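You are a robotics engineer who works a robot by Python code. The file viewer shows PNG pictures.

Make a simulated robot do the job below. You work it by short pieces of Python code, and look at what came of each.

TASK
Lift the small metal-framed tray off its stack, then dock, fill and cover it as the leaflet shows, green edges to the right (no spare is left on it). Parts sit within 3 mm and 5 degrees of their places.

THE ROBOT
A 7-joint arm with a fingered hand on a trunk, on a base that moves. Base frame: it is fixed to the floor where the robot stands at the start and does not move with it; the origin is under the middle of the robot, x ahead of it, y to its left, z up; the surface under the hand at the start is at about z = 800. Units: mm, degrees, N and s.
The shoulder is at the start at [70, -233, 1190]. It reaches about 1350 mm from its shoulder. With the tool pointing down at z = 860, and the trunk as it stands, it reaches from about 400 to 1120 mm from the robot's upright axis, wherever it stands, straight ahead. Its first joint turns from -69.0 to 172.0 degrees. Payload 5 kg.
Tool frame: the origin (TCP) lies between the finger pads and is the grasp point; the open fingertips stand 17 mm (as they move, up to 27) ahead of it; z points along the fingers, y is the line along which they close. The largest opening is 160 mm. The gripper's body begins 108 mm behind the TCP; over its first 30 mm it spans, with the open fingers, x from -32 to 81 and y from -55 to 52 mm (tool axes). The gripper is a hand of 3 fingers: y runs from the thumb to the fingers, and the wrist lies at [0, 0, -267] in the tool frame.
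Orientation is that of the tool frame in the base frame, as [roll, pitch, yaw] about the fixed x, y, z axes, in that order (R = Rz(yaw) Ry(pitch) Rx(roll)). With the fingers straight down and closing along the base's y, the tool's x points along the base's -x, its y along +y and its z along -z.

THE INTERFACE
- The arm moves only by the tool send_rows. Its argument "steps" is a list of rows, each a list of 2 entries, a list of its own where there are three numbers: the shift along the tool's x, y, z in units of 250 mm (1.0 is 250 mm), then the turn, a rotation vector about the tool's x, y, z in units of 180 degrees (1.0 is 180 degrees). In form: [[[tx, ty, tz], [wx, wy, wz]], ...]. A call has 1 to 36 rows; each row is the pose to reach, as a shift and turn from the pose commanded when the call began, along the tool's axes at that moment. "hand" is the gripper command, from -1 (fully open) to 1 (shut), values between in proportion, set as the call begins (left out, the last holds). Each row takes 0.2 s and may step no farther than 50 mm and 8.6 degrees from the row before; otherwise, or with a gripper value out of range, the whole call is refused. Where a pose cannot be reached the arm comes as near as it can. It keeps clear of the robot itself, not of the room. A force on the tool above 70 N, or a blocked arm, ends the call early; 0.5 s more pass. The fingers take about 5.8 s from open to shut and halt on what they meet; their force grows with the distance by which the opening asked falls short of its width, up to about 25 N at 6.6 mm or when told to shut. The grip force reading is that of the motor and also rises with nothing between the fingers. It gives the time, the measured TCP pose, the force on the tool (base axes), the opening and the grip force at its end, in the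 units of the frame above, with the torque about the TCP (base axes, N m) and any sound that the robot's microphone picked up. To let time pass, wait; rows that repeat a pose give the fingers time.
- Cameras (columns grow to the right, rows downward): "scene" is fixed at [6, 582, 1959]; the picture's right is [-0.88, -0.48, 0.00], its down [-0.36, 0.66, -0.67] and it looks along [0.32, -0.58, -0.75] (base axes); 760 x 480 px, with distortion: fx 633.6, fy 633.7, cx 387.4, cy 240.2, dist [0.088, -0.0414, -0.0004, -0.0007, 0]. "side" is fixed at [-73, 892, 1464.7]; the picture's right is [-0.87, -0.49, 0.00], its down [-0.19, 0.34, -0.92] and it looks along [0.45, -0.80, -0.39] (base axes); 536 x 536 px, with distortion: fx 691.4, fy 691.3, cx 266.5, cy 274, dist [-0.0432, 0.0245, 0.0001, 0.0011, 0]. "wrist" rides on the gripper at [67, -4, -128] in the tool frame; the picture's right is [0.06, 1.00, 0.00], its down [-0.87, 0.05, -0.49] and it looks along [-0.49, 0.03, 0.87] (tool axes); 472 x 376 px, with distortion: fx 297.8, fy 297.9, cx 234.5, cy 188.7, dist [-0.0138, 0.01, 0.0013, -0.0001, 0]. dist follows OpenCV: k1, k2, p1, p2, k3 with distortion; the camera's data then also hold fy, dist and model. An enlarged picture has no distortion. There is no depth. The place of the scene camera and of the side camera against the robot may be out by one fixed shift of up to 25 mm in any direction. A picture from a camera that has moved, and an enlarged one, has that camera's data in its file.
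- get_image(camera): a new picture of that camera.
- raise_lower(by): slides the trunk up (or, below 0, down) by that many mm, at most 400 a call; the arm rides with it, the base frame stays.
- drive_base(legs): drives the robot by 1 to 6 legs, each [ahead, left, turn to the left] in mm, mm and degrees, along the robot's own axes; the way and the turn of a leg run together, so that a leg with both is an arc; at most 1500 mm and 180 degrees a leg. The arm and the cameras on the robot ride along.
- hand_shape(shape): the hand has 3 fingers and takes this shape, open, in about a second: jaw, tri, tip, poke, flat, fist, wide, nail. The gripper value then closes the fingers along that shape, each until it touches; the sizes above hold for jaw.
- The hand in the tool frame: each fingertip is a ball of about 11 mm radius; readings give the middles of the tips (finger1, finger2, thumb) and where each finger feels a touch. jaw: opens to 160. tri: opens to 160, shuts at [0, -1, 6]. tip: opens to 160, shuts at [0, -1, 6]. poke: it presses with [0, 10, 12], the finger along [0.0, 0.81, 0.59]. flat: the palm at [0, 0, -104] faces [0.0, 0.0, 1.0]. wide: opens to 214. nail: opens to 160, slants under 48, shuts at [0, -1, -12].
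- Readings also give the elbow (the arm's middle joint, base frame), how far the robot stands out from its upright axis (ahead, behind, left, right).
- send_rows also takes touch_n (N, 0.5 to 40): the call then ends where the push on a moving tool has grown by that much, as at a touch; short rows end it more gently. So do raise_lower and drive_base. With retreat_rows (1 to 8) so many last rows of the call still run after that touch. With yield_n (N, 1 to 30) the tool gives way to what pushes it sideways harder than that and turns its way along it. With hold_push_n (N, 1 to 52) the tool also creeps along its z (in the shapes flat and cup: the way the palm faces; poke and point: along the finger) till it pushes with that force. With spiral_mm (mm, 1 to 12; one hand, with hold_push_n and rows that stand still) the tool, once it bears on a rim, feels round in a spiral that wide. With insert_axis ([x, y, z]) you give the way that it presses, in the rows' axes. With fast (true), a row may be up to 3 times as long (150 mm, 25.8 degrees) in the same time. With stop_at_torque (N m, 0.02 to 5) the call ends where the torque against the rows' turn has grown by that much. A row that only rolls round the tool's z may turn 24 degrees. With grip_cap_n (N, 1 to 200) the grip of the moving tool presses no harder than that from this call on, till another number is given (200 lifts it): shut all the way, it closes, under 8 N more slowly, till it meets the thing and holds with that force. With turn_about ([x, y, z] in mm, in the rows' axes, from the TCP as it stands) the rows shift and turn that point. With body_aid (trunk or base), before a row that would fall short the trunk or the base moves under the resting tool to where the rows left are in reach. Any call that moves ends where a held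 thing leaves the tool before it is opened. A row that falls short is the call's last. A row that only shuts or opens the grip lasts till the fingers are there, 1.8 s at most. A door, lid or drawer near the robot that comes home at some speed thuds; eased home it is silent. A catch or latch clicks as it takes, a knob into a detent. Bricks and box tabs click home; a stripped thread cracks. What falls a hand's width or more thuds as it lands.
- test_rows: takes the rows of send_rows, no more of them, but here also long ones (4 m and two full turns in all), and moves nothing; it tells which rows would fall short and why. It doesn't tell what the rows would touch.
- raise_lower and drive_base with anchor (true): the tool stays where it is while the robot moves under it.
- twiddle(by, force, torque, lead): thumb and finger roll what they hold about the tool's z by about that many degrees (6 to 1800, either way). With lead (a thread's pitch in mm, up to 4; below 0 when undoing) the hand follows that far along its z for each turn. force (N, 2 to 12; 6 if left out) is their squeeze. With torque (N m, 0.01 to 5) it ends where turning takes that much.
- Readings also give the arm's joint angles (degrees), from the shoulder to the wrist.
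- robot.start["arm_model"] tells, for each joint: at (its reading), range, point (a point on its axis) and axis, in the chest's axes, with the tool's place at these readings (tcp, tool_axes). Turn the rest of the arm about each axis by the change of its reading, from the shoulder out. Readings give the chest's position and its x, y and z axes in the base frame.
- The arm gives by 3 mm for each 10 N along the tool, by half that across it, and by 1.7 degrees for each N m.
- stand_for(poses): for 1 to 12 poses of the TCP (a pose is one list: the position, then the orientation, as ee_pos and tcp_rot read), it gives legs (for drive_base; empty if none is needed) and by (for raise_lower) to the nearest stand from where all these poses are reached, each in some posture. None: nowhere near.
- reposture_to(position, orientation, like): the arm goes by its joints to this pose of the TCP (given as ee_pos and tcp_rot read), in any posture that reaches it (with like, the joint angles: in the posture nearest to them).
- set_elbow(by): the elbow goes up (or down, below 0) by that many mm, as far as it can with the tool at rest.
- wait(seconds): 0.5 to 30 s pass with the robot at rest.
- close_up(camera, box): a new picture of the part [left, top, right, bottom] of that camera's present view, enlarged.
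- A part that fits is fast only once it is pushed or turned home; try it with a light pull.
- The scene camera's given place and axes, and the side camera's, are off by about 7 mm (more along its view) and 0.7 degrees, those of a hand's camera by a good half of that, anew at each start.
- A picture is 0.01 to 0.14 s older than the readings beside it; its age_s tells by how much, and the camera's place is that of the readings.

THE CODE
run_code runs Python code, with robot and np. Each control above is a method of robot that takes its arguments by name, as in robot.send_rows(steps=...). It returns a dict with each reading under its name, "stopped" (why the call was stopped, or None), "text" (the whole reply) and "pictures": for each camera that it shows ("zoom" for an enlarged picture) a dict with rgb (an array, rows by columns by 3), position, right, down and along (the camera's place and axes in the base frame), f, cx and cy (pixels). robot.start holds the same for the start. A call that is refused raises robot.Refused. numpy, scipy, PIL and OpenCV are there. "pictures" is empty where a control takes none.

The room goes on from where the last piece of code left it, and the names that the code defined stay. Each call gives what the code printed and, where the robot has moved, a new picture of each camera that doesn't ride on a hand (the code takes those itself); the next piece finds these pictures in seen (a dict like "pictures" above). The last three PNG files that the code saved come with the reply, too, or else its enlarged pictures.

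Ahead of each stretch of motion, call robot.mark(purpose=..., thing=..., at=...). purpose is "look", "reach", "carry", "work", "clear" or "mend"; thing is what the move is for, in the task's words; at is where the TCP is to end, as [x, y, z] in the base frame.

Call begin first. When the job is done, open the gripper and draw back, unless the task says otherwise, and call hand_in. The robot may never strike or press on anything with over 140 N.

Request:
begin()

```text
The code runs in /workdir/runs/start0.
time_s: 0.0
ee_pos: [657.1, -459.8, 1163.4]
tcp_rot: [179.9, -0.1, 180.0]
wrist_force: [-0.3, -0.1, -0.6]
torque: [0.0, 0.02, 0.01]
gripper_width: 160.0
gripper_force: 0.1
shape: jaw
fingertips: [[15.5, 90.6, 6.4], [-14.9, 90.2, 6.6], [-0.1, -91.8, 5.4]]
joint angles: [-17.6, 139.0, 22.4, 108.3, -69.1, 41.8, 44.2]
elbow: [232.7, -590.3, 1594.2]
trunk travel left (down, up): [-580.0, 360.0]
robot x, y, heading: [-2.7, -3.9, -0.3]
stands out: [721.0, 280.0, 280.0, 699.0]
chest position: [4.5, -4.6, 1190.2]
chest axes: [[1.0, 0.0, -0.0031], [0.0, 1.0, 0.0047], [0.0031, -0.0047, 1.0]]
at 0 s; pictures: scene, side
```

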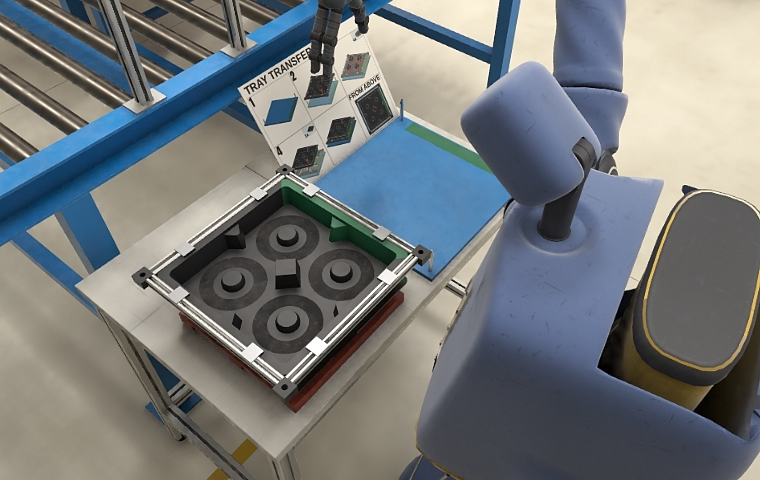

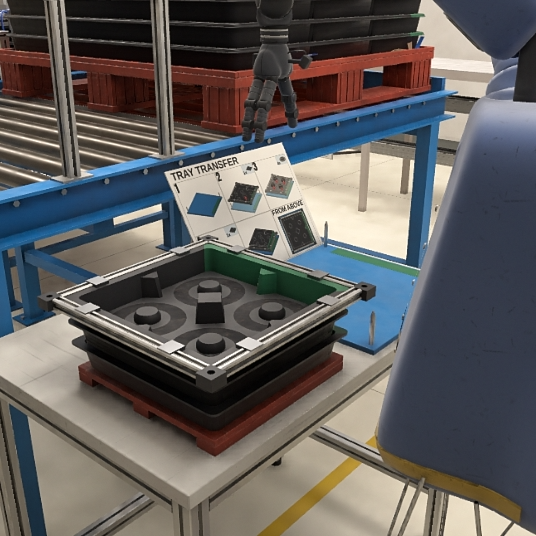

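```python
from PIL import Image
import numpy as np
print(robot.start.keys())
print(robot.start.get('arm_model'))
def sv(p,name):
    Image.fromarray(p['rgb']).save(name)
r=robot.close_up(camera='scene',box=[230,20,410,190]); sv(r['pictures']['zoom'],'a.png'); print(r['pictures']['zoom']['rgb'].shape)
r=robot.close_up(camera='side',box=[160,135,330,265]); sv(r['pictures']['zoom'],'b.png')
r=robot.get_image(camera='wrist'); sv(r['pictures']['wrist'],'c.png')
print({k:v for k,v in r['pictures']['wrist'].items() if k!='rgb'})
```

```text
dict_keys(['stopped', 'text', 'time_s', 'ee_pos', 'tcp_rot', 'wrist_force', 'torque', 'gripper_width', 'gripper_force', 'shape', 'fingertips', 'joint angles', 'elbow', 'trunk travel left (down, up)', 'robot x, y, heading', 'stands out', 'chest position', 'chest axes', 'pictures', 'arm_model'])
{'at': [-17.64, 139.0, 22.43, 108.33, -69.12, 41.8, 44.19], 'range': [[-66.0, 170.0], [-23.0, 147.0], [-147.0, 147.0], [2.0, 144.0], [-84.0, 84.0], [-115.0, 115.0], [-172.0, 172.0]], 'point': [[66.3, -139.6, 1.4], [66.3, -227.6, 1.8], [104.4, -337.5, 123.6], [229.5, -583.3, 406.4], [604.0, -400.3, 319.2], [648.1, -445.9, 249.6], [648.4, -446.4, 194.6]], 'axis': [[0.0, -1.0, 0.0047], [-0.9539, 0.0014, 0.3], [0.2264, -0.6527, 0.723], [-0.182, 0.7009, 0.6897], [0.5159, -0.5291, 0.6738], [0.7173, 0.6967, -0.0021], [0.0053, -0.0085, -1.0]], 'slides': [False, False, False, False, False, False, False], 'tcp': [649.6, -448.2, -17.1], 'tool_axes': [[-1.0, 0.0003, -0.0053], [0.0004, 1.0, -0.0085], [0.0053, -0.0085, -1.0]]}
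(479, 760, 3)
{'position': array([ 590.3, -463.5, 1292.7]), 'right': array([-0.0615,  0.9981,  0.002 ]), 'down': array([0.8691, 0.0526, 0.4917]), 'along': array([ 0.4907,  0.0319, -0.8708]), 'f': 297.8, 'cx': 234.5, 'cy': 188.7, 'fy': 297.9, 'dist': array([-0.0138,  0.01  ,  0.0013, -0.0001,  0.    ]), 'model': 'radial', 'age_s': 0.105}
at 0 s; pictures: a.png, b.png, c.png
```

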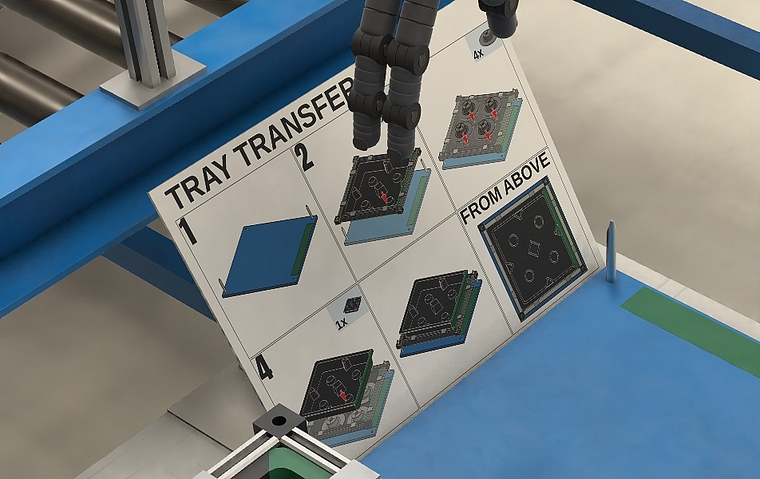

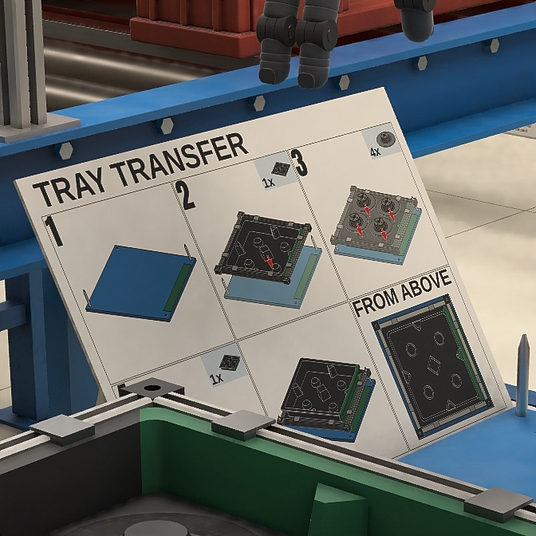

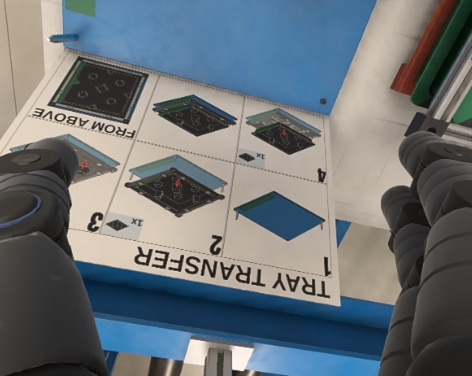

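```python
def cu(cam,box,name,rot=False):
    r=robot.close_up(camera=cam,box=box); p=r['pictures']['zoom']
    im=Image.fromarray(p['rgb'])
    if rot: im=im.rotate(180)
    im.save(name); return p
p=cu('wrist',[30,40,190,170],'a.png',True)
p=cu('wrist',[140,70,340,180],'b.png',True)
p=cu('wrist',[90,140,240,250],'c.png',True)
print(p['rgb'].shape)
```

```text
(376, 472, 3)
at 0 s; pictures: a.png, b.png, c.png
```

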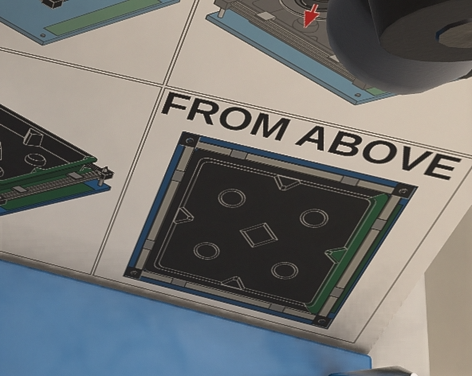

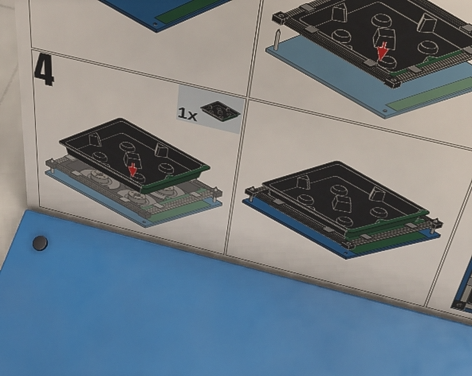

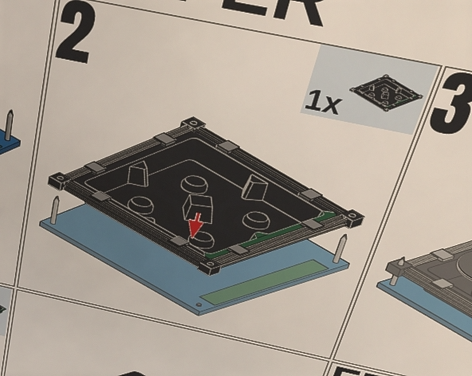

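```python
p=cu('side',[250,150,320,220],'a.png')
p=cu('scene',[280,105,370,185],'b.png')
p=cu('scene',[120,150,450,420],'c.png')
```

```text
at 0 s; pictures: a.png, b.png, c.png
```

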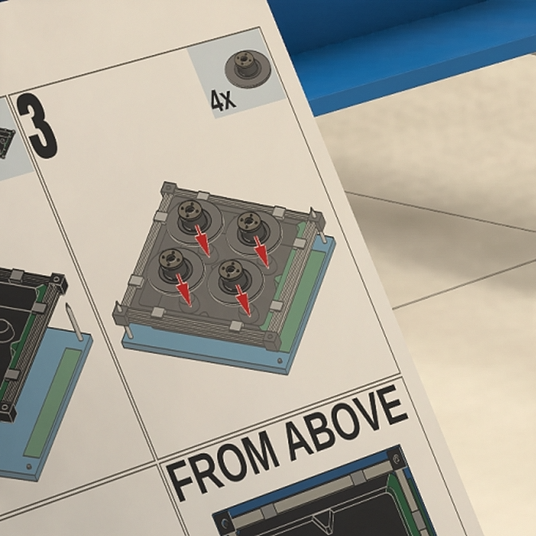

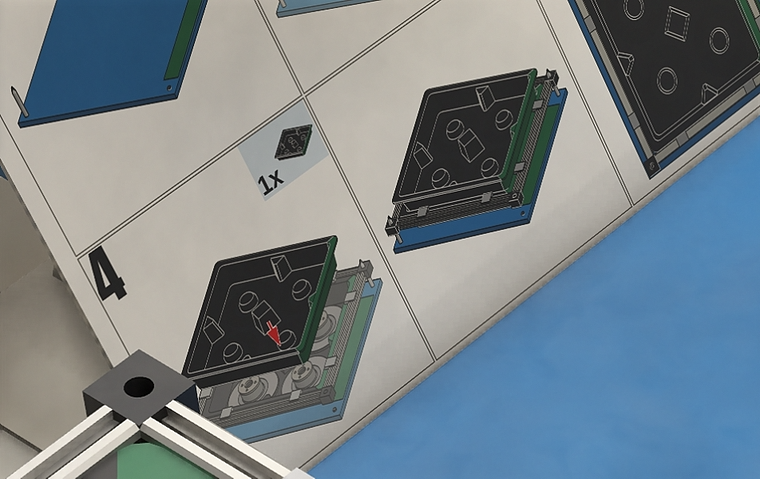

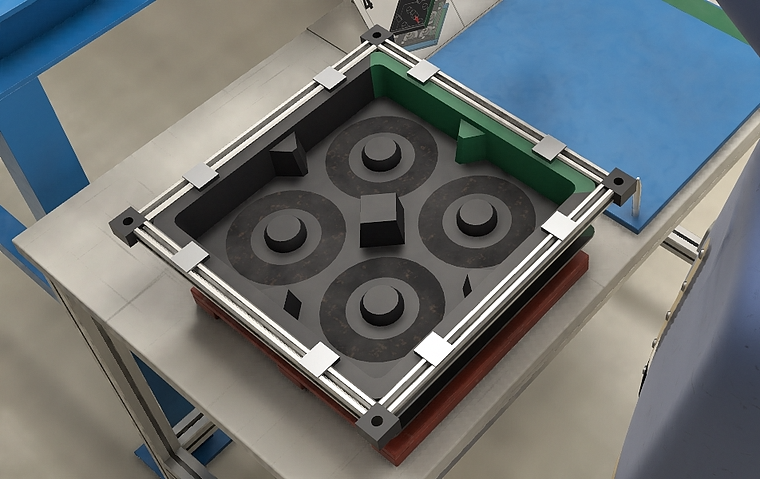

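```python
p=cu('side',[25,220,395,480],'a.png')
p=cu('side',[290,200,440,380],'b.png')
p=cu('scene',[310,80,530,300],'c.png')
for c in ['scene','side']:
    print({k:v for k,v in robot.start['pictures'][c].items() if k!='rgb'})
```

```text
{'position': array([   6.,  582., 1959.]), 'right': array([-0.8787, -0.4774,  0.    ]), 'down': array([-0.3563,  0.6558, -0.6655]), 'along': array([ 0.3177, -0.5848, -0.7464]), 'f': 633.6, 'cx': 387.4, 'cy': 240.2, 'fy': 633.7, 'dist': array([ 0.088 , -0.0414, -0.0004, -0.0007,  0.    ]), 'model': 'radial', 'age_s': 0.108}
{'position': array([ -73. ,  892. , 1464.7]), 'right': array([-0.8719, -0.4897,  0.    ]), 'down': array([-0.1892,  0.3368, -0.9224]), 'along': array([ 0.4517, -0.8042, -0.3863]), 'f': 691.4, 'cx': 266.5, 'cy': 274.0, 'fy': 691.3, 'dist': array([-0.0432,  0.0245,  0.0001,  0.0011,  0.    ]), 'model': 'radial', 'age_s': 0.122}
at 0 s; pictures: a.png, b.png, c.png
```

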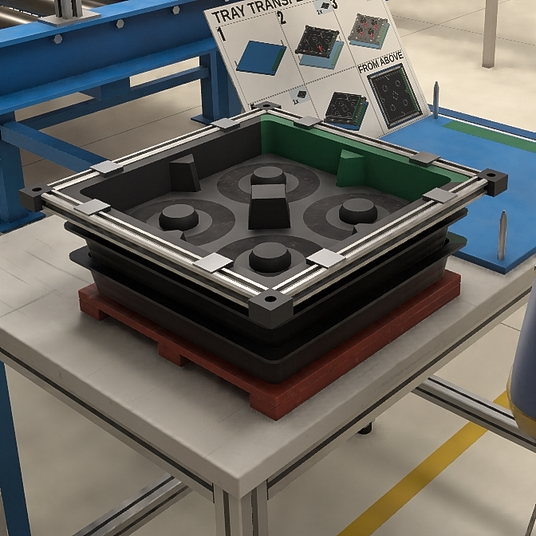

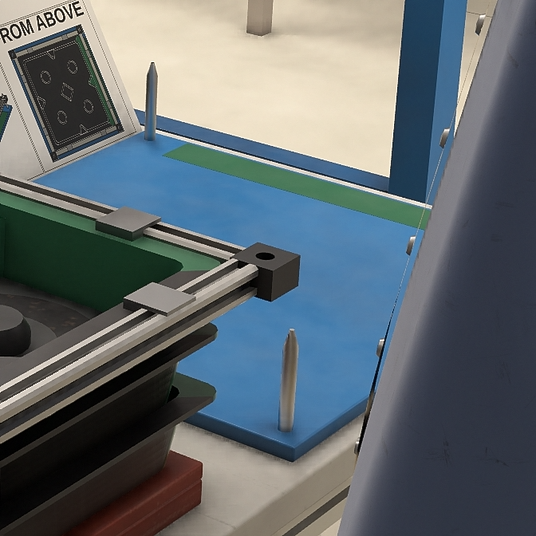

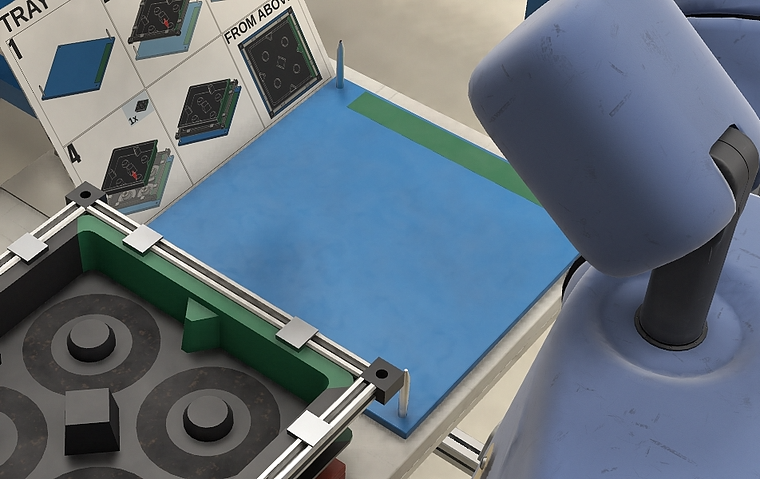

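```python
import cv2
from scipy.spatial.transform import Rotation as Rot
from scipy.optimize import least_squares
from PIL import ImageDraw
def camR(p):
    R=np.array([p['right'],p['down'],p['along']],float).T
    u,s,vt=np.linalg.svd(R); return u@vt
def Kd(p):
    K=np.array([[p['f'],0,p['cx']],[0,p.get('fy',p['f']),p['cy']],[0,0,1.]])
    d=np.array(p.get('dist',np.zeros(5)),float)
    return K,d
def ray(p,uv):
    K,d=Kd(p)
    n=cv2.undistortPoints(np.array([[uv]],float),K,d)[0,0]
    v=camR(p)@np.array([n[0],n[1],1.]); return np.array(p['position'],float),v/np.linalg.norm(v)
def proj(p,X):
    K,d=Kd(p); X=np.atleast_2d(np.array(X,float))
    Xc=(X-np.array(p['position']))@camR(p)
    uv,_=cv2.projectPoints(Xc,np.zeros(3),np.zeros(3),K,d); return uv[:,0,:]
def onz(p,uv,z):
    o,v=ray(p,uv); return o+v*(z-o[2])/v[2]
def tri(rays):
    A=np.zeros((3,3));b=np.zeros(3)
    for o,v in rays:
        M=np.eye(3)-np.outer(v,v);A+=M;b+=M@o
    X=np.linalg.solve(A,b)
    return X,[round(float(np.linalg.norm(np.cross(X-o,v))),1) for o,v in rays]
np.set_printoptions(precision=2,suppress=True,linewidth=160)
S0=robot.start['pictures']['scene'];D0=robot.start['pictures']['side']
W0=robot.get_image(camera='wrist')['pictures']['wrist']
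def zoom(cam,c,h):
    p=robot.close_up(camera=cam,box=[c[0]-h,c[1]-h,c[0]+h,c[1]+h])['pictures']['zoom']
    return p
p=zoom('scene',(285,387),20)
print({k:v for k,v in p.items() if k!='rgb'},p['rgb'].shape)
sv(p,'a.png')
p=cu('scene',[230,230,350,310],'b.png')
p=cu('side',[165,265,255,355],'c.png')
for n,a,b in [('NL',(284,387),(211,373)),('FL',(143,276),(51,297)),('FR',(284,169),(209,240)),('NR',(421,252),(364,286)),('pinN',(432,251),(372.5,311)),('pinF',(402,99),(326,221))]:
    print(n,tri([ray(S0,a),ray(D0,b)]))
```

```text
{'position': array([   6.,  582., 1959.]), 'right': array([-0.88, -0.48,  0.  ]), 'down': array([-0.36,  0.66, -0.67]), 'along': array([ 0.32, -0.58, -0.75]), 'f': 7669.1, 'cx': 1610.7, 'cy': -1525.1, 'age_s': 0.108} (479, 760, 3)
NL (array([425.79, 179.05, 947.84]), [5.6, 5.6])
FL (array([812.61, 109.77, 953.97]), [4.8, 4.8])
FR (array([ 751.73, -297.21,  944.93]), [9.5, 9.5])
NR (array([ 349.95, -214.05,  951.21]), [7.5, 7.5])
pinN (array([ 360.66, -299.47,  861.34]), [7.4, 7.4])
pinF (array([ 688.14, -781.81,  859.03]), [9.6, 9.6])
at 0 s; pictures: a.png, b.png, c.png
```

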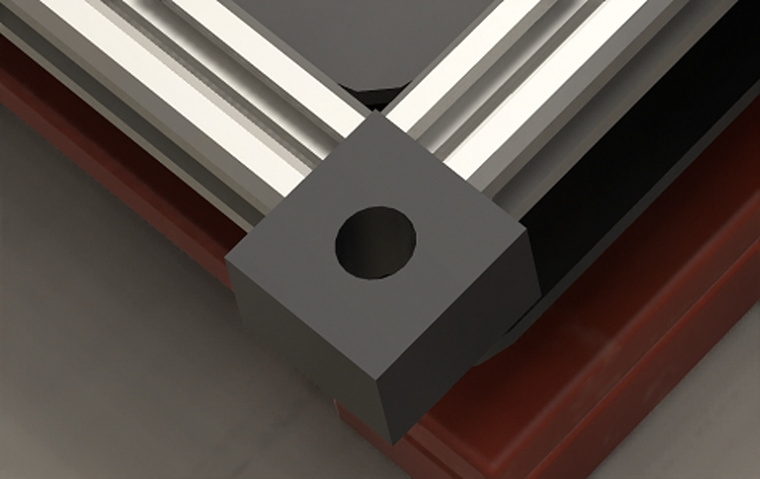

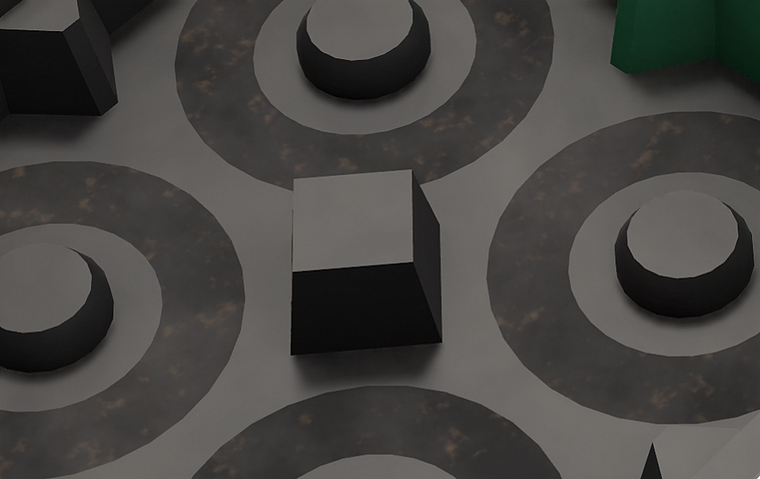

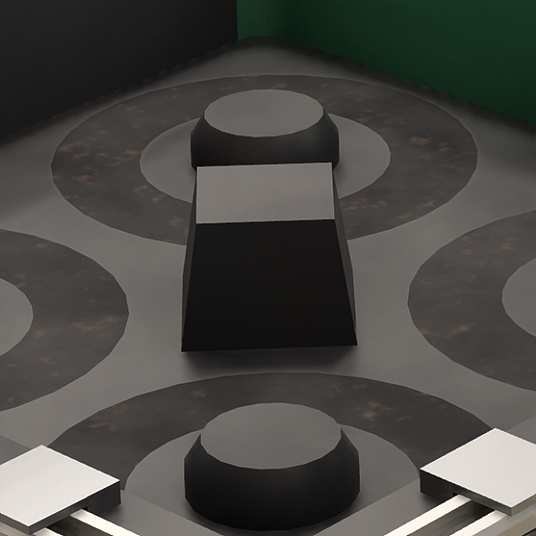

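```python
def ncoord(p,uv):
    K,d=Kd(p); return cv2.undistortPoints(np.array([[uv]],float),K,d)[0,0]
BASE={'scene':S0,'side':D0,'wrist':W0}
def tile(cam,c,mag=8,size=240):
    b=BASE[cam];H,Wd=b['rgb'].shape[:2]
    hh=max(size/mag/2*1.25,H/12*0.6); hw=hh*Wd/H
    l=min(max(c[0]-hw,0),Wd-2*hw);t=min(max(c[1]-hh,0),H-2*hh)
    p=robot.close_up(camera=cam,box=[int(l),int(t),int(l+2*hw),int(t+2*hh)])['pictures']['zoom']
    n=ncoord(b,c); f=b['f']*mag
    cx=size/2-n[0]*f; cy=size/2-n[1]*f
    s=f/p['f']
    M=np.array([[s,0,cx-s*p['cx']],[0,s,cy-s*p['cy']]])
    q=dict(p); q['rgb']=cv2.warpAffine(p['rgb'],M,(size,size),flags=cv2.INTER_CUBIC); q['f']=f;q['cx']=cx;q['cy']=cy
    q.pop('fy',None)
    return q
def mosaic(tiles,name,cols=4,gamma=0.7,labels=None):
    size=tiles[0]['rgb'].shape[0]; rows=(len(tiles)+cols-1)//cols
    im=Image.new('RGB',(cols*size,rows*size))
    for i,t in enumerate(tiles):
        a=(255*(t['rgb']/255.)**gamma).astype(np.uint8)
        im.paste(Image.fromarray(a),((i%cols)*size,(i//cols)*size))
    d=ImageDraw.Draw(im)
    for i,t in enumerate(tiles):
        x,y=(i%cols)*size,(i//cols)*size
        d.rectangle([x,y,x+size,y+size],outline=(255,255,0))
        d.text((x+3,y+3),labels[i] if labels else str(i),fill=(255,0,255))
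        c=size/2
        for a,b_ in [((-8,0),(-3,0)),((3,0),(8,0)),((0,-8),(0,-3)),((0,3),(0,8))]:
            d.line([x+c+a[0],y+c+a[1],x+c+b_[0],y+c+b_[1]],fill=(255,0,0))
    im.save(name)
F={'scene':{'hNL':(284,387),'hFL':(143,276),'hFR':(284,169),'hNR':(421,252),'pinN':(432,251),'pinF':(402,99),'lTL':(238,88),'dockNL':(432,278),'tabFL':(75,285),'tabNL':(276,459),'lBR':(400,114),'boss':(286,267)},
'side':{'hNL':(211,373),'hFL':(51,297),'hFR':(209,240),'hNR':(364,286),'pinN':(372.5,311),'pinF':(326,221),'lTL':(164,172),'dockNL':(374,350),'lTR':(282,143),'tabNL':(190,495),'lBR':(322,244),'boss':(209,297)},
'wrist':{'pinF':(50,38),'lTL':(339,306),'bolt':(322,101),'dockFL':(329,115),'hFR':(432,128),'dockFR':(63,46),'thumb':(60,160),'f1':(420,150)}}
T={}
for cam,n in zip(F,['a.png','b.png','c.png']):
    T[cam]={k:tile(cam,c) for k,c in F[cam].items()}
    mosaic(list(T[cam].values()),n,labels=list(T[cam]))
```

```text
at 0 s; pictures: a.png, b.png, c.png
```

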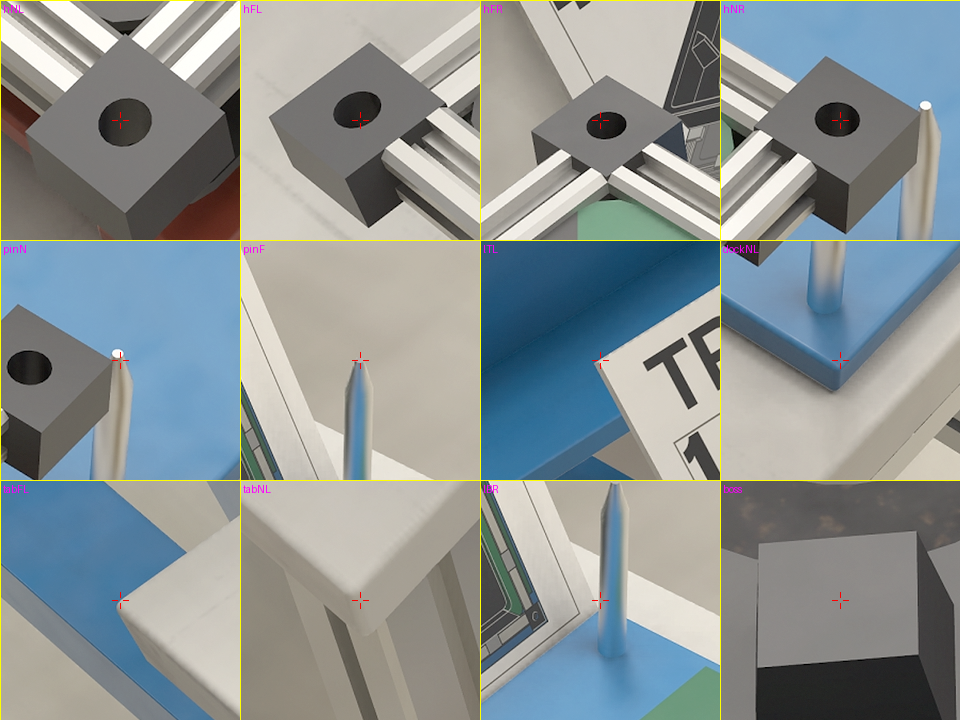

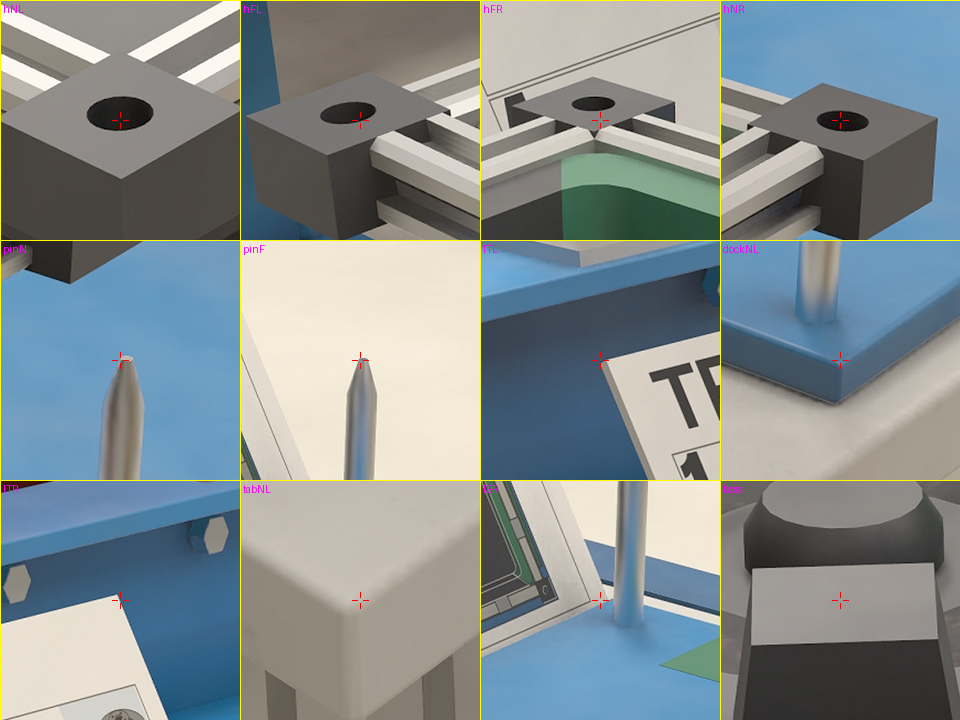

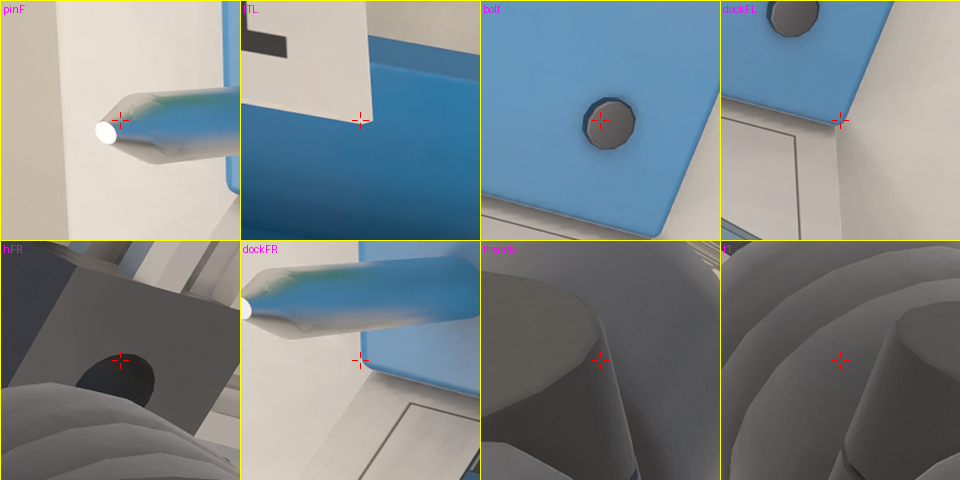

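```python
OBS={'scene':{},'side':{},'wrist':{}}
def add(cam,name,t,uv,size=240):
    OBS.setdefault(cam,{})[name]=np.array([(uv[0]%size-t['cx'])/t['f'],(uv[1]%size-t['cy'])/t['f']])
for k,uv in dict(hNL=(125,122.5),hFL=(357,110),hFR=(606,125.5),hNR=(837,119),pinN=(117,353.5),pinF=(360,363),lTL=(598,361)).items(): add('scene',k,T['scene'][k],uv)
for k,uv in dict(hNL=(120,113.5),hFL=(348,112.5),hFR=(593,103.5),hNR=(842,120.5),pinN=(126.5,358),pinF=(363.5,359.5),lTL=(606,360.5),lTR=(119,594.5)).items(): add('side',k,T['side'][k],uv)
for k,uv in dict(pinF=(106,132),lTL=(362,124),hFR=(114,389),bolt=(610,125)).items(): add('wrist',k,T['wrist'][k],uv)
add('scene','dockNLb',T['scene']['dockNL'],(836,391));add('side','dockNLb',T['side']['dockNL'],(839,404))
for k,a,b in [('b1',(759,544),(752.5,567)),('b2',(917,531),(933.5,563)),('b3',(919,654.5),(937.5,639)),('b4',(757,667.5),(751,645))]:
    add('scene',k,T['scene']['boss'],a);add('side',k,T['side']['boss'],b)
F2={'scene':{'g1':(312,120),'g2':(348,94),'g3':(248,97),'g4':(334,168),'g5':(368,139),'g6':(288,72),'s1':(405,129),'s2':(413,122),'f1':(315,67),'f2':(328,73),'th':(363,27),'post':(134,113)},
'side':{'g1':(236.6,222),'g2':(270,210),'g3':(172.5,183),'g7':(251,162),'g5':(288,259),'g6':(213,173),'s1':(331,248),'s2':(341,245),'f1':(247,136),'f2':(259,137),'th':(292,122),'post':(66,181)},
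'wrist':{'g1':(236,169),'g2':(135,139),'g3':(331,283),'g4':(244,95),'g5':(160,74),'g6':(224,255),'s1':(95,15),'s2':(66,9),'g7':(99,234),'p1':(193,340),'p2':(252,348),'hFR':(425,118)}}
T2={}
for cam,n in zip(F2,['a.png','b.png','c.png']):
    T2[cam]={k:tile(cam,c) for k,c in F2[cam].items()}
    mosaic(list(T2[cam].values()),n,labels=list(T2[cam]))
```

```text
at 0 s; pictures: a.png, b.png, c.png
```

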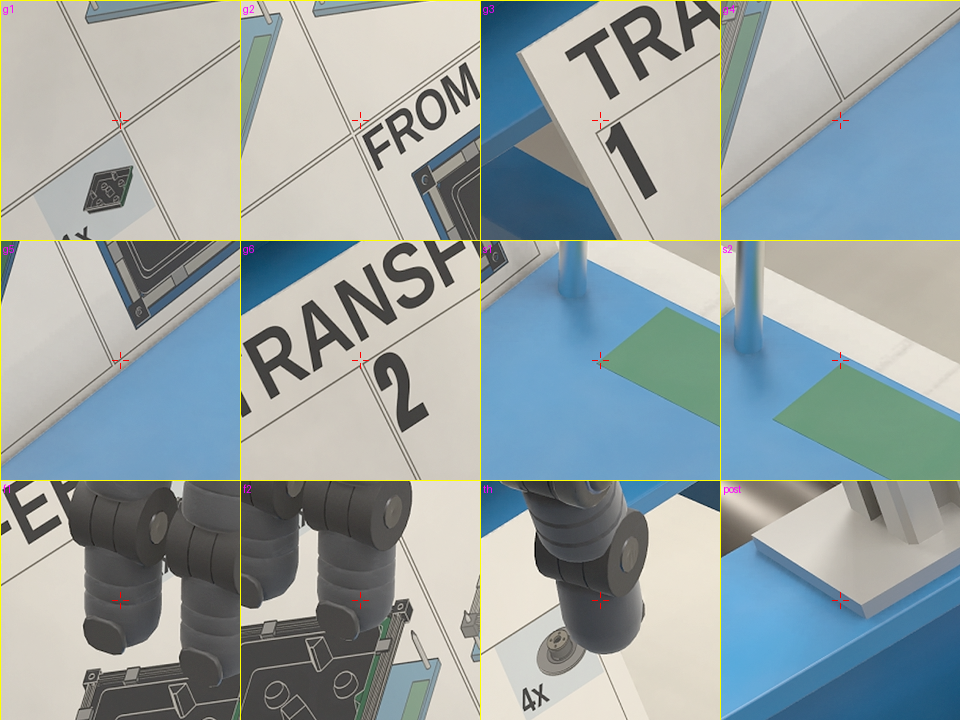

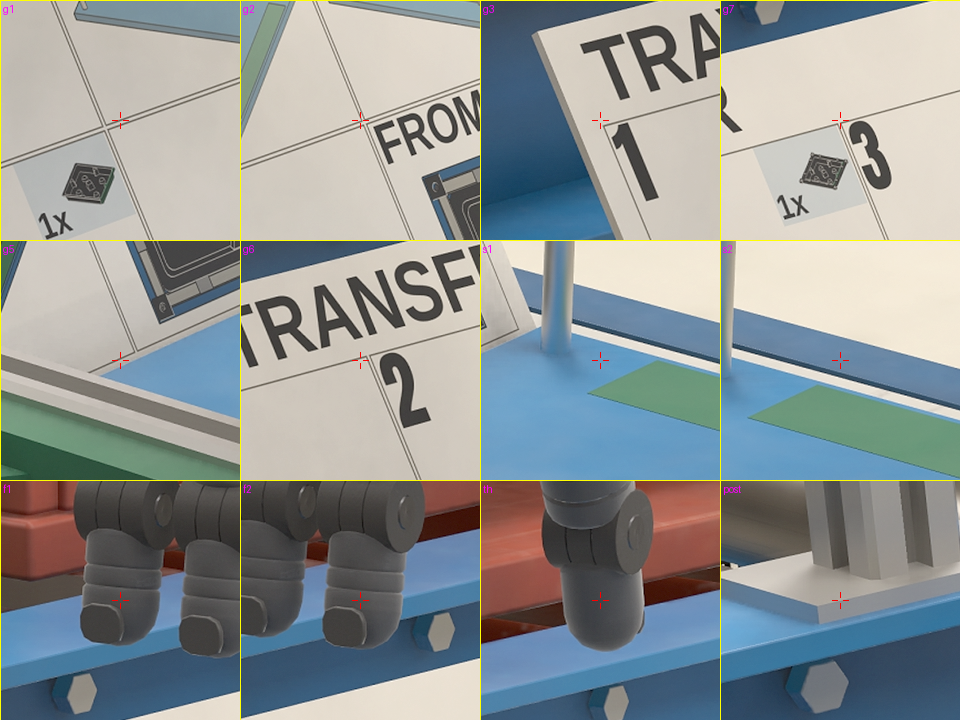

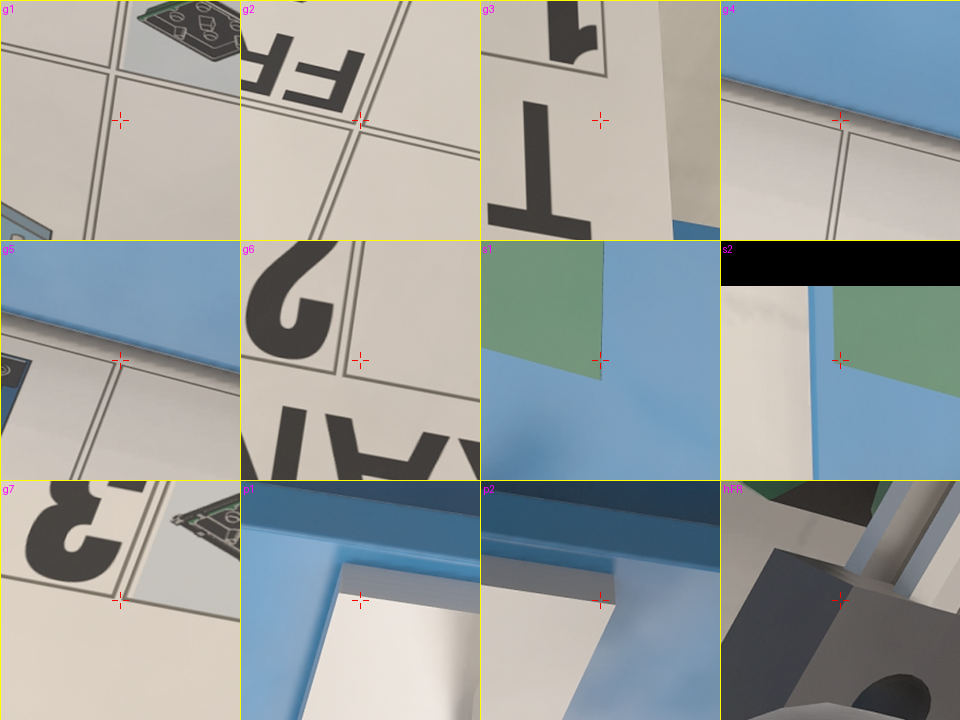

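```python
for k,uv in dict(g1=(122,128.5),g2=(355,134.5),g3=(596,132.5),g4=(842,100),g5=(114,366),g6=(362,364),s1=(599,362),s2=(841,365),f1=(122,616),f2=(355,604),th=(602,614)).items(): add('scene',k,T2['scene'][k],uv)
for k,uv in dict(g1=(105.5,127.5),g2=(366,121.5),g3=(604,125),g7=(840,123),g5=(135,351),g6=(368,356),s1=(586,394),s2=(816,385.5),f1=(121,608),f2=(363,609),th=(604,612)).items(): add('side',k,T2['side'][k],uv)
for k,uv in dict(g1=(113.5,72),g2=(358,127),g3=(606.5,76),g4=(846,131.5),g5=(118,364),g6=(340,375),s1=(601,380.5),s2=(835,363),g7=(119,598)).items(): add('wrist',k,T2['wrist'][k],uv)
def Rof(rpy): return Rot.from_euler('xyz',rpy,degrees=True).as_matrix()
R0=Rof(robot.start['tcp_rot']);P0=np.array(robot.start['ee_pos'])
ft=np.array(robot.start['fingertips'])@R0.T+P0
KNOWN={'f2':(ft[0],1.5),'f1':(ft[1],1.5),'th':(ft[2],1.5)}
VIEWS={'scene':(S0,'scene'),'side':(D0,'side'),'wrist':(W0,'wrist')}
SIG={('wrist','hFR'):3}
for c in ['scene','side']:
    for k in ['f1','f2','th','dockNLb']: SIG[(c,k)]=2
def corr(p,kind,cal,extra=None):
    R=camR(p); c=cal[kind]
    if extra is not None: c=c+extra
    o=np.array(p['position'],float)+R@c[:3]
    if kind!='wrist': o=o+cal['shift']
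    return o,R@Rot.from_rotvec(np.radians(c[3:6])).as_matrix()
def cons0(X):
    r=[]
    h=[X[k] for k in ['hNL','hFL','hFR','hNR']]
    zm=np.mean([a[2] for a in h]); r+=[(a[2]-zm)/0.4 for a in h]
    r+=list((h[0]+h[2]-h[1]-h[3])/0.2); d1=np.linalg.norm(h[0]-h[2]);d2=np.linalg.norm(h[1]-h[3])
    r+=[(d1-d2)/0.2,(np.linalg.norm(X['pinN']-X['pinF'])-d1)/0.3,(X['pinN'][2]-X['pinF'][2])/0.2,(X['s1'][2]-X['s2'][2])/0.2]
    b=[X[k] for k in ['b1','b2','b3','b4']]; bm=np.mean(b,0)
    r+=[(a[2]-bm[2])/0.2 for a in b]+list((bm-np.mean(h,0))[:2]/0.3)
    return r
CONS=[cons0]
def BA(verbose=True):
    global CAL,PT,EX
    cnt={}
    for v in VIEWS:
        for k in OBS[v]: cnt.setdefault(k,[]).append(v)
    names=[k for k in cnt if len(cnt[k])>1 or k in KNOWN]
    wv=[v for v in VIEWS if VIEWS[v][1]=='wrist']
    X0=[]
    for k in names:
        if k in KNOWN: X0.append(KNOWN[k][0]);continue
        rs=[]
        for v in cnt[k]:
            p=VIEWS[v][0];d=camR(p)@np.r_[OBS[v][k],1];rs.append((np.array(p['position'],float),d/np.linalg.norm(d)))
        X0.append(tri(rs)[0])
    n0=21+6*len(wv)
    def unpack(x):
        cal={'scene':x[:6],'side':x[6:12],'wrist':x[12:18],'shift':x[18:21]}
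        ex={v:x[21+6*i:27+6*i] for i,v in enumerate(wv)}
        return cal,ex,dict(zip(names,x[n0:].reshape(-1,3)))
    def res(x,rep=False):
        cal,ex,X=unpack(x);r=[]
        r+=list(cal['scene']/[4,4,7,.5,.5,.5])+list(cal['side']/[4,4,7,.5,.5,.5])+list(cal['wrist']/[2.5,2.5,4,.3,.3,.3])+list(cal['shift']/12)
        for v in wv: r+=list(ex[v]/[.5,.5,.5,.1,.1,.1])
        for v,(p,kind) in VIEWS.items():
            o,R=corr(p,kind,cal,ex.get(v))
            out=[]
            for k,n in OBS[v].items():
                if k not in X: continue
                c=(X[k]-o)@R; e=(c[:2]/c[2]-n)*BASE[kind]['f']
                r+=list(e/0.2/SIG.get((v,k),1)); out.append(f"{k}:{np.linalg.norm(e):.2f}")
            if rep: print(v,' '.join(out))
        for k,(P,s) in KNOWN.items():
            if k in X: r+=list((X[k]-P)/s)
        for c in CONS: r+=c(X)
        return np.array(r)
    s=least_squares(res,np.r_[np.zeros(n0),np.ravel(X0)],x_scale='jac')
    CAL,EX,PT=unpack(s.x)
    cov=np.linalg.inv(s.jac.T@s.jac); sd=np.sqrt(np.diag(cov))
    if verbose:
        res(s.x,True); print('cost',s.cost,CAL,EX)
        for i,k in enumerate(names): print(k,PT[k],sd[n0+3*i:n0+3*i+3])
BA()
h=[PT[k] for k in ['hNL','hFL','hFR','hNR']]
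print('centre',np.mean(h,0),[ (np.linalg.norm(h[i]-h[i-1]),np.degrees(np.arctan2(*(h[i]-h[i-1])[1::-1]))) for i in range(4)])
d=PT['pinF']-PT['pinN'];print('dock',(PT['pinF']+PT['pinN'])/2,np.degrees(np.arctan2(d[1],d[0])),np.linalg.norm(d))
```

```text
scene hNL:0.05 hFL:0.05 hFR:0.09 hNR:0.04 pinN:0.13 pinF:0.22 lTL:0.06 dockNLb:0.17 b1:0.08 b2:0.03 b3:0.06 b4:0.02 g1:0.11 g2:0.05 g3:0.09 g4:0.01 g5:0.13 g6:0.15 s1:0.44 s2:0.21 f1:0.16 f2:0.40 th:0.18
side hNL:0.07 hFL:0.01 hFR:0.02 hNR:0.05 pinN:0.04 pinF:0.08 lTL:0.14 dockNLb:0.14 b1:0.12 b2:0.04 b3:0.05 b4:0.03 g1:0.06 g2:0.14 g3:0.02 g7:0.03 g5:0.10 g6:0.09 s1:0.10 s2:0.10 f1:0.12 f2:0.33 th:0.09
wrist pinF:0.05 lTL:0.05 hFR:0.26 g1:0.06 g2:0.08 g3:0.05 g4:0.00 g5:0.03 g6:0.04 s1:0.13 s2:0.11 g7:0.01
cost 15.065308795310916 {'scene': array([ 3.1 ,  4.93, -3.17, -0.85,  0.26,  0.15]), 'side': array([-1.68, -2.63,  7.51,  0.01,  0.01, -0.23]), 'wrist': array([-3.2 ,  0.71,  1.42, -0.08, -0.03,  0.13]), 'shift': array([-15.69,   2.85,  -9.26])} {'wrist': array([-0.13,  0.03,  0.02, -0.01, -0.  ,  0.01])}
hNL [382.49 212.54 967.17] [3.1  4.19 1.82]
hFL [759.3  141.36 967.26] [2.53 3.75 1.82]
hFR [ 688.03 -236.    967.42] [1.46 1.86 1.76]
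hNR [ 311.22 -164.85  967.36] [2.58 2.5  1.78]
pinN [ 319.64 -244.41  884.02] [2.47 2.2  2.22]
pinF [ 624.93 -693.02  883.99] [1.56 2.49 2.22]
lTL [ 866.75 -330.75 1064.45] [1.91 1.73 1.38]
dockNLb [ 305.69 -225.77  799.97] [2.73 3.15 3.25]
b1 [562.79 -17.04 955.32] [2.01 2.87 1.84]
b2 [529.97 -39.29 955.27] [2.   2.78 1.84]
b3 [507.66  -6.48 955.27] [2.14 2.95 1.84]
b4 [540.51  15.84 955.27] [2.13 3.05 1.84]
g1 [ 759.36 -454.91  924.97] [1.51 1.6  1.97]
g2 [ 733.75 -586.78  925.46] [1.55 1.98 2.01]
g3 [ 848.6  -335.85 1038.55] [1.83 1.7  1.46]
g4 [ 695.39 -443.08  810.94] [1.49 1.65 2.7 ]
g5 [ 670.04 -575.15  811.06] [1.5  2.   2.63]
g6 [ 823.62 -466.98 1038.69] [1.71 1.64 1.45]
s1 [ 598.92 -660.82  812.08] [1.58 2.37 2.62]
s2 [ 591.42 -699.94  812.05] [1.65 2.58 2.62]
f1 [ 671.85 -369.24 1156.77] [1.09 1.24 1.04]
f2 [ 641.08 -368.24 1157.18] [1.08 1.24 1.04]
th [ 657.69 -551.8  1158.2 ] [1.12 1.31 1.05]
g7 [ 798.38 -599.02 1038.82] [1.79 2.07 1.52]
centre [535.26 -11.74 967.3 ] [(np.float64(384.0572038761968), np.float64(79.30482433728815)), (np.float64(383.4734206197523), np.float64(-10.696399873394189)), (np.float64(384.0314554995596), np.float64(-100.69501169736252)), (np.float64(383.47451600695746), np.float64(169.30744594186194))]
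dock [ 472.29 -468.71  884.01] -55.763514118933415 542.6290911684879
at 0 s; pictures: none, as the robot has not moved
```

```python
def C(p,kind):
    o,R=corr(p,kind,CAL); q=dict(p); q['position']=o;q['right']=R[:,0];q['down']=R[:,1];q['along']=R[:,2]; return q
F3={'scene':{'bb4':(276,289),'bb3':(300,287),'pgNL':(287,317),'pgNR':(341,269),'pgFR':(286,232),'pgFL':(232,277),'ribR':(337,225),'ribF':(234,233)},
'side':{'bb4':(196,324),'bb3':(225,323),'pgNL':(210,338),'pgNR':(272,307),'pgFR':(209,284),'pgFL':(147,311),'ribR':(267,274),'ribF':(150,277),'rim2':(345,312),'rim3':(345,333),'rimNL':(211,402),'rimNL3':(213,425)}}
T3={}
for cam,n in zip(F3,['a.png','b.png']):
    T3[cam]={k:tile(cam,c) for k,c in F3[cam].items()}
    mosaic(list(T3[cam].values()),n,labels=list(T3[cam]),gamma=0.5)
p=robot.close_up(camera='side',box=[30,270,250,460])['pictures']['zoom'];ZS=p
Image.fromarray((255*(p['rgb']/255.)**0.5).astype(np.uint8)).resize((1072,1072),Image.BICUBIC).save('c.png')
```

```text
at 0 s; pictures: a.png, b.png, c.png
```

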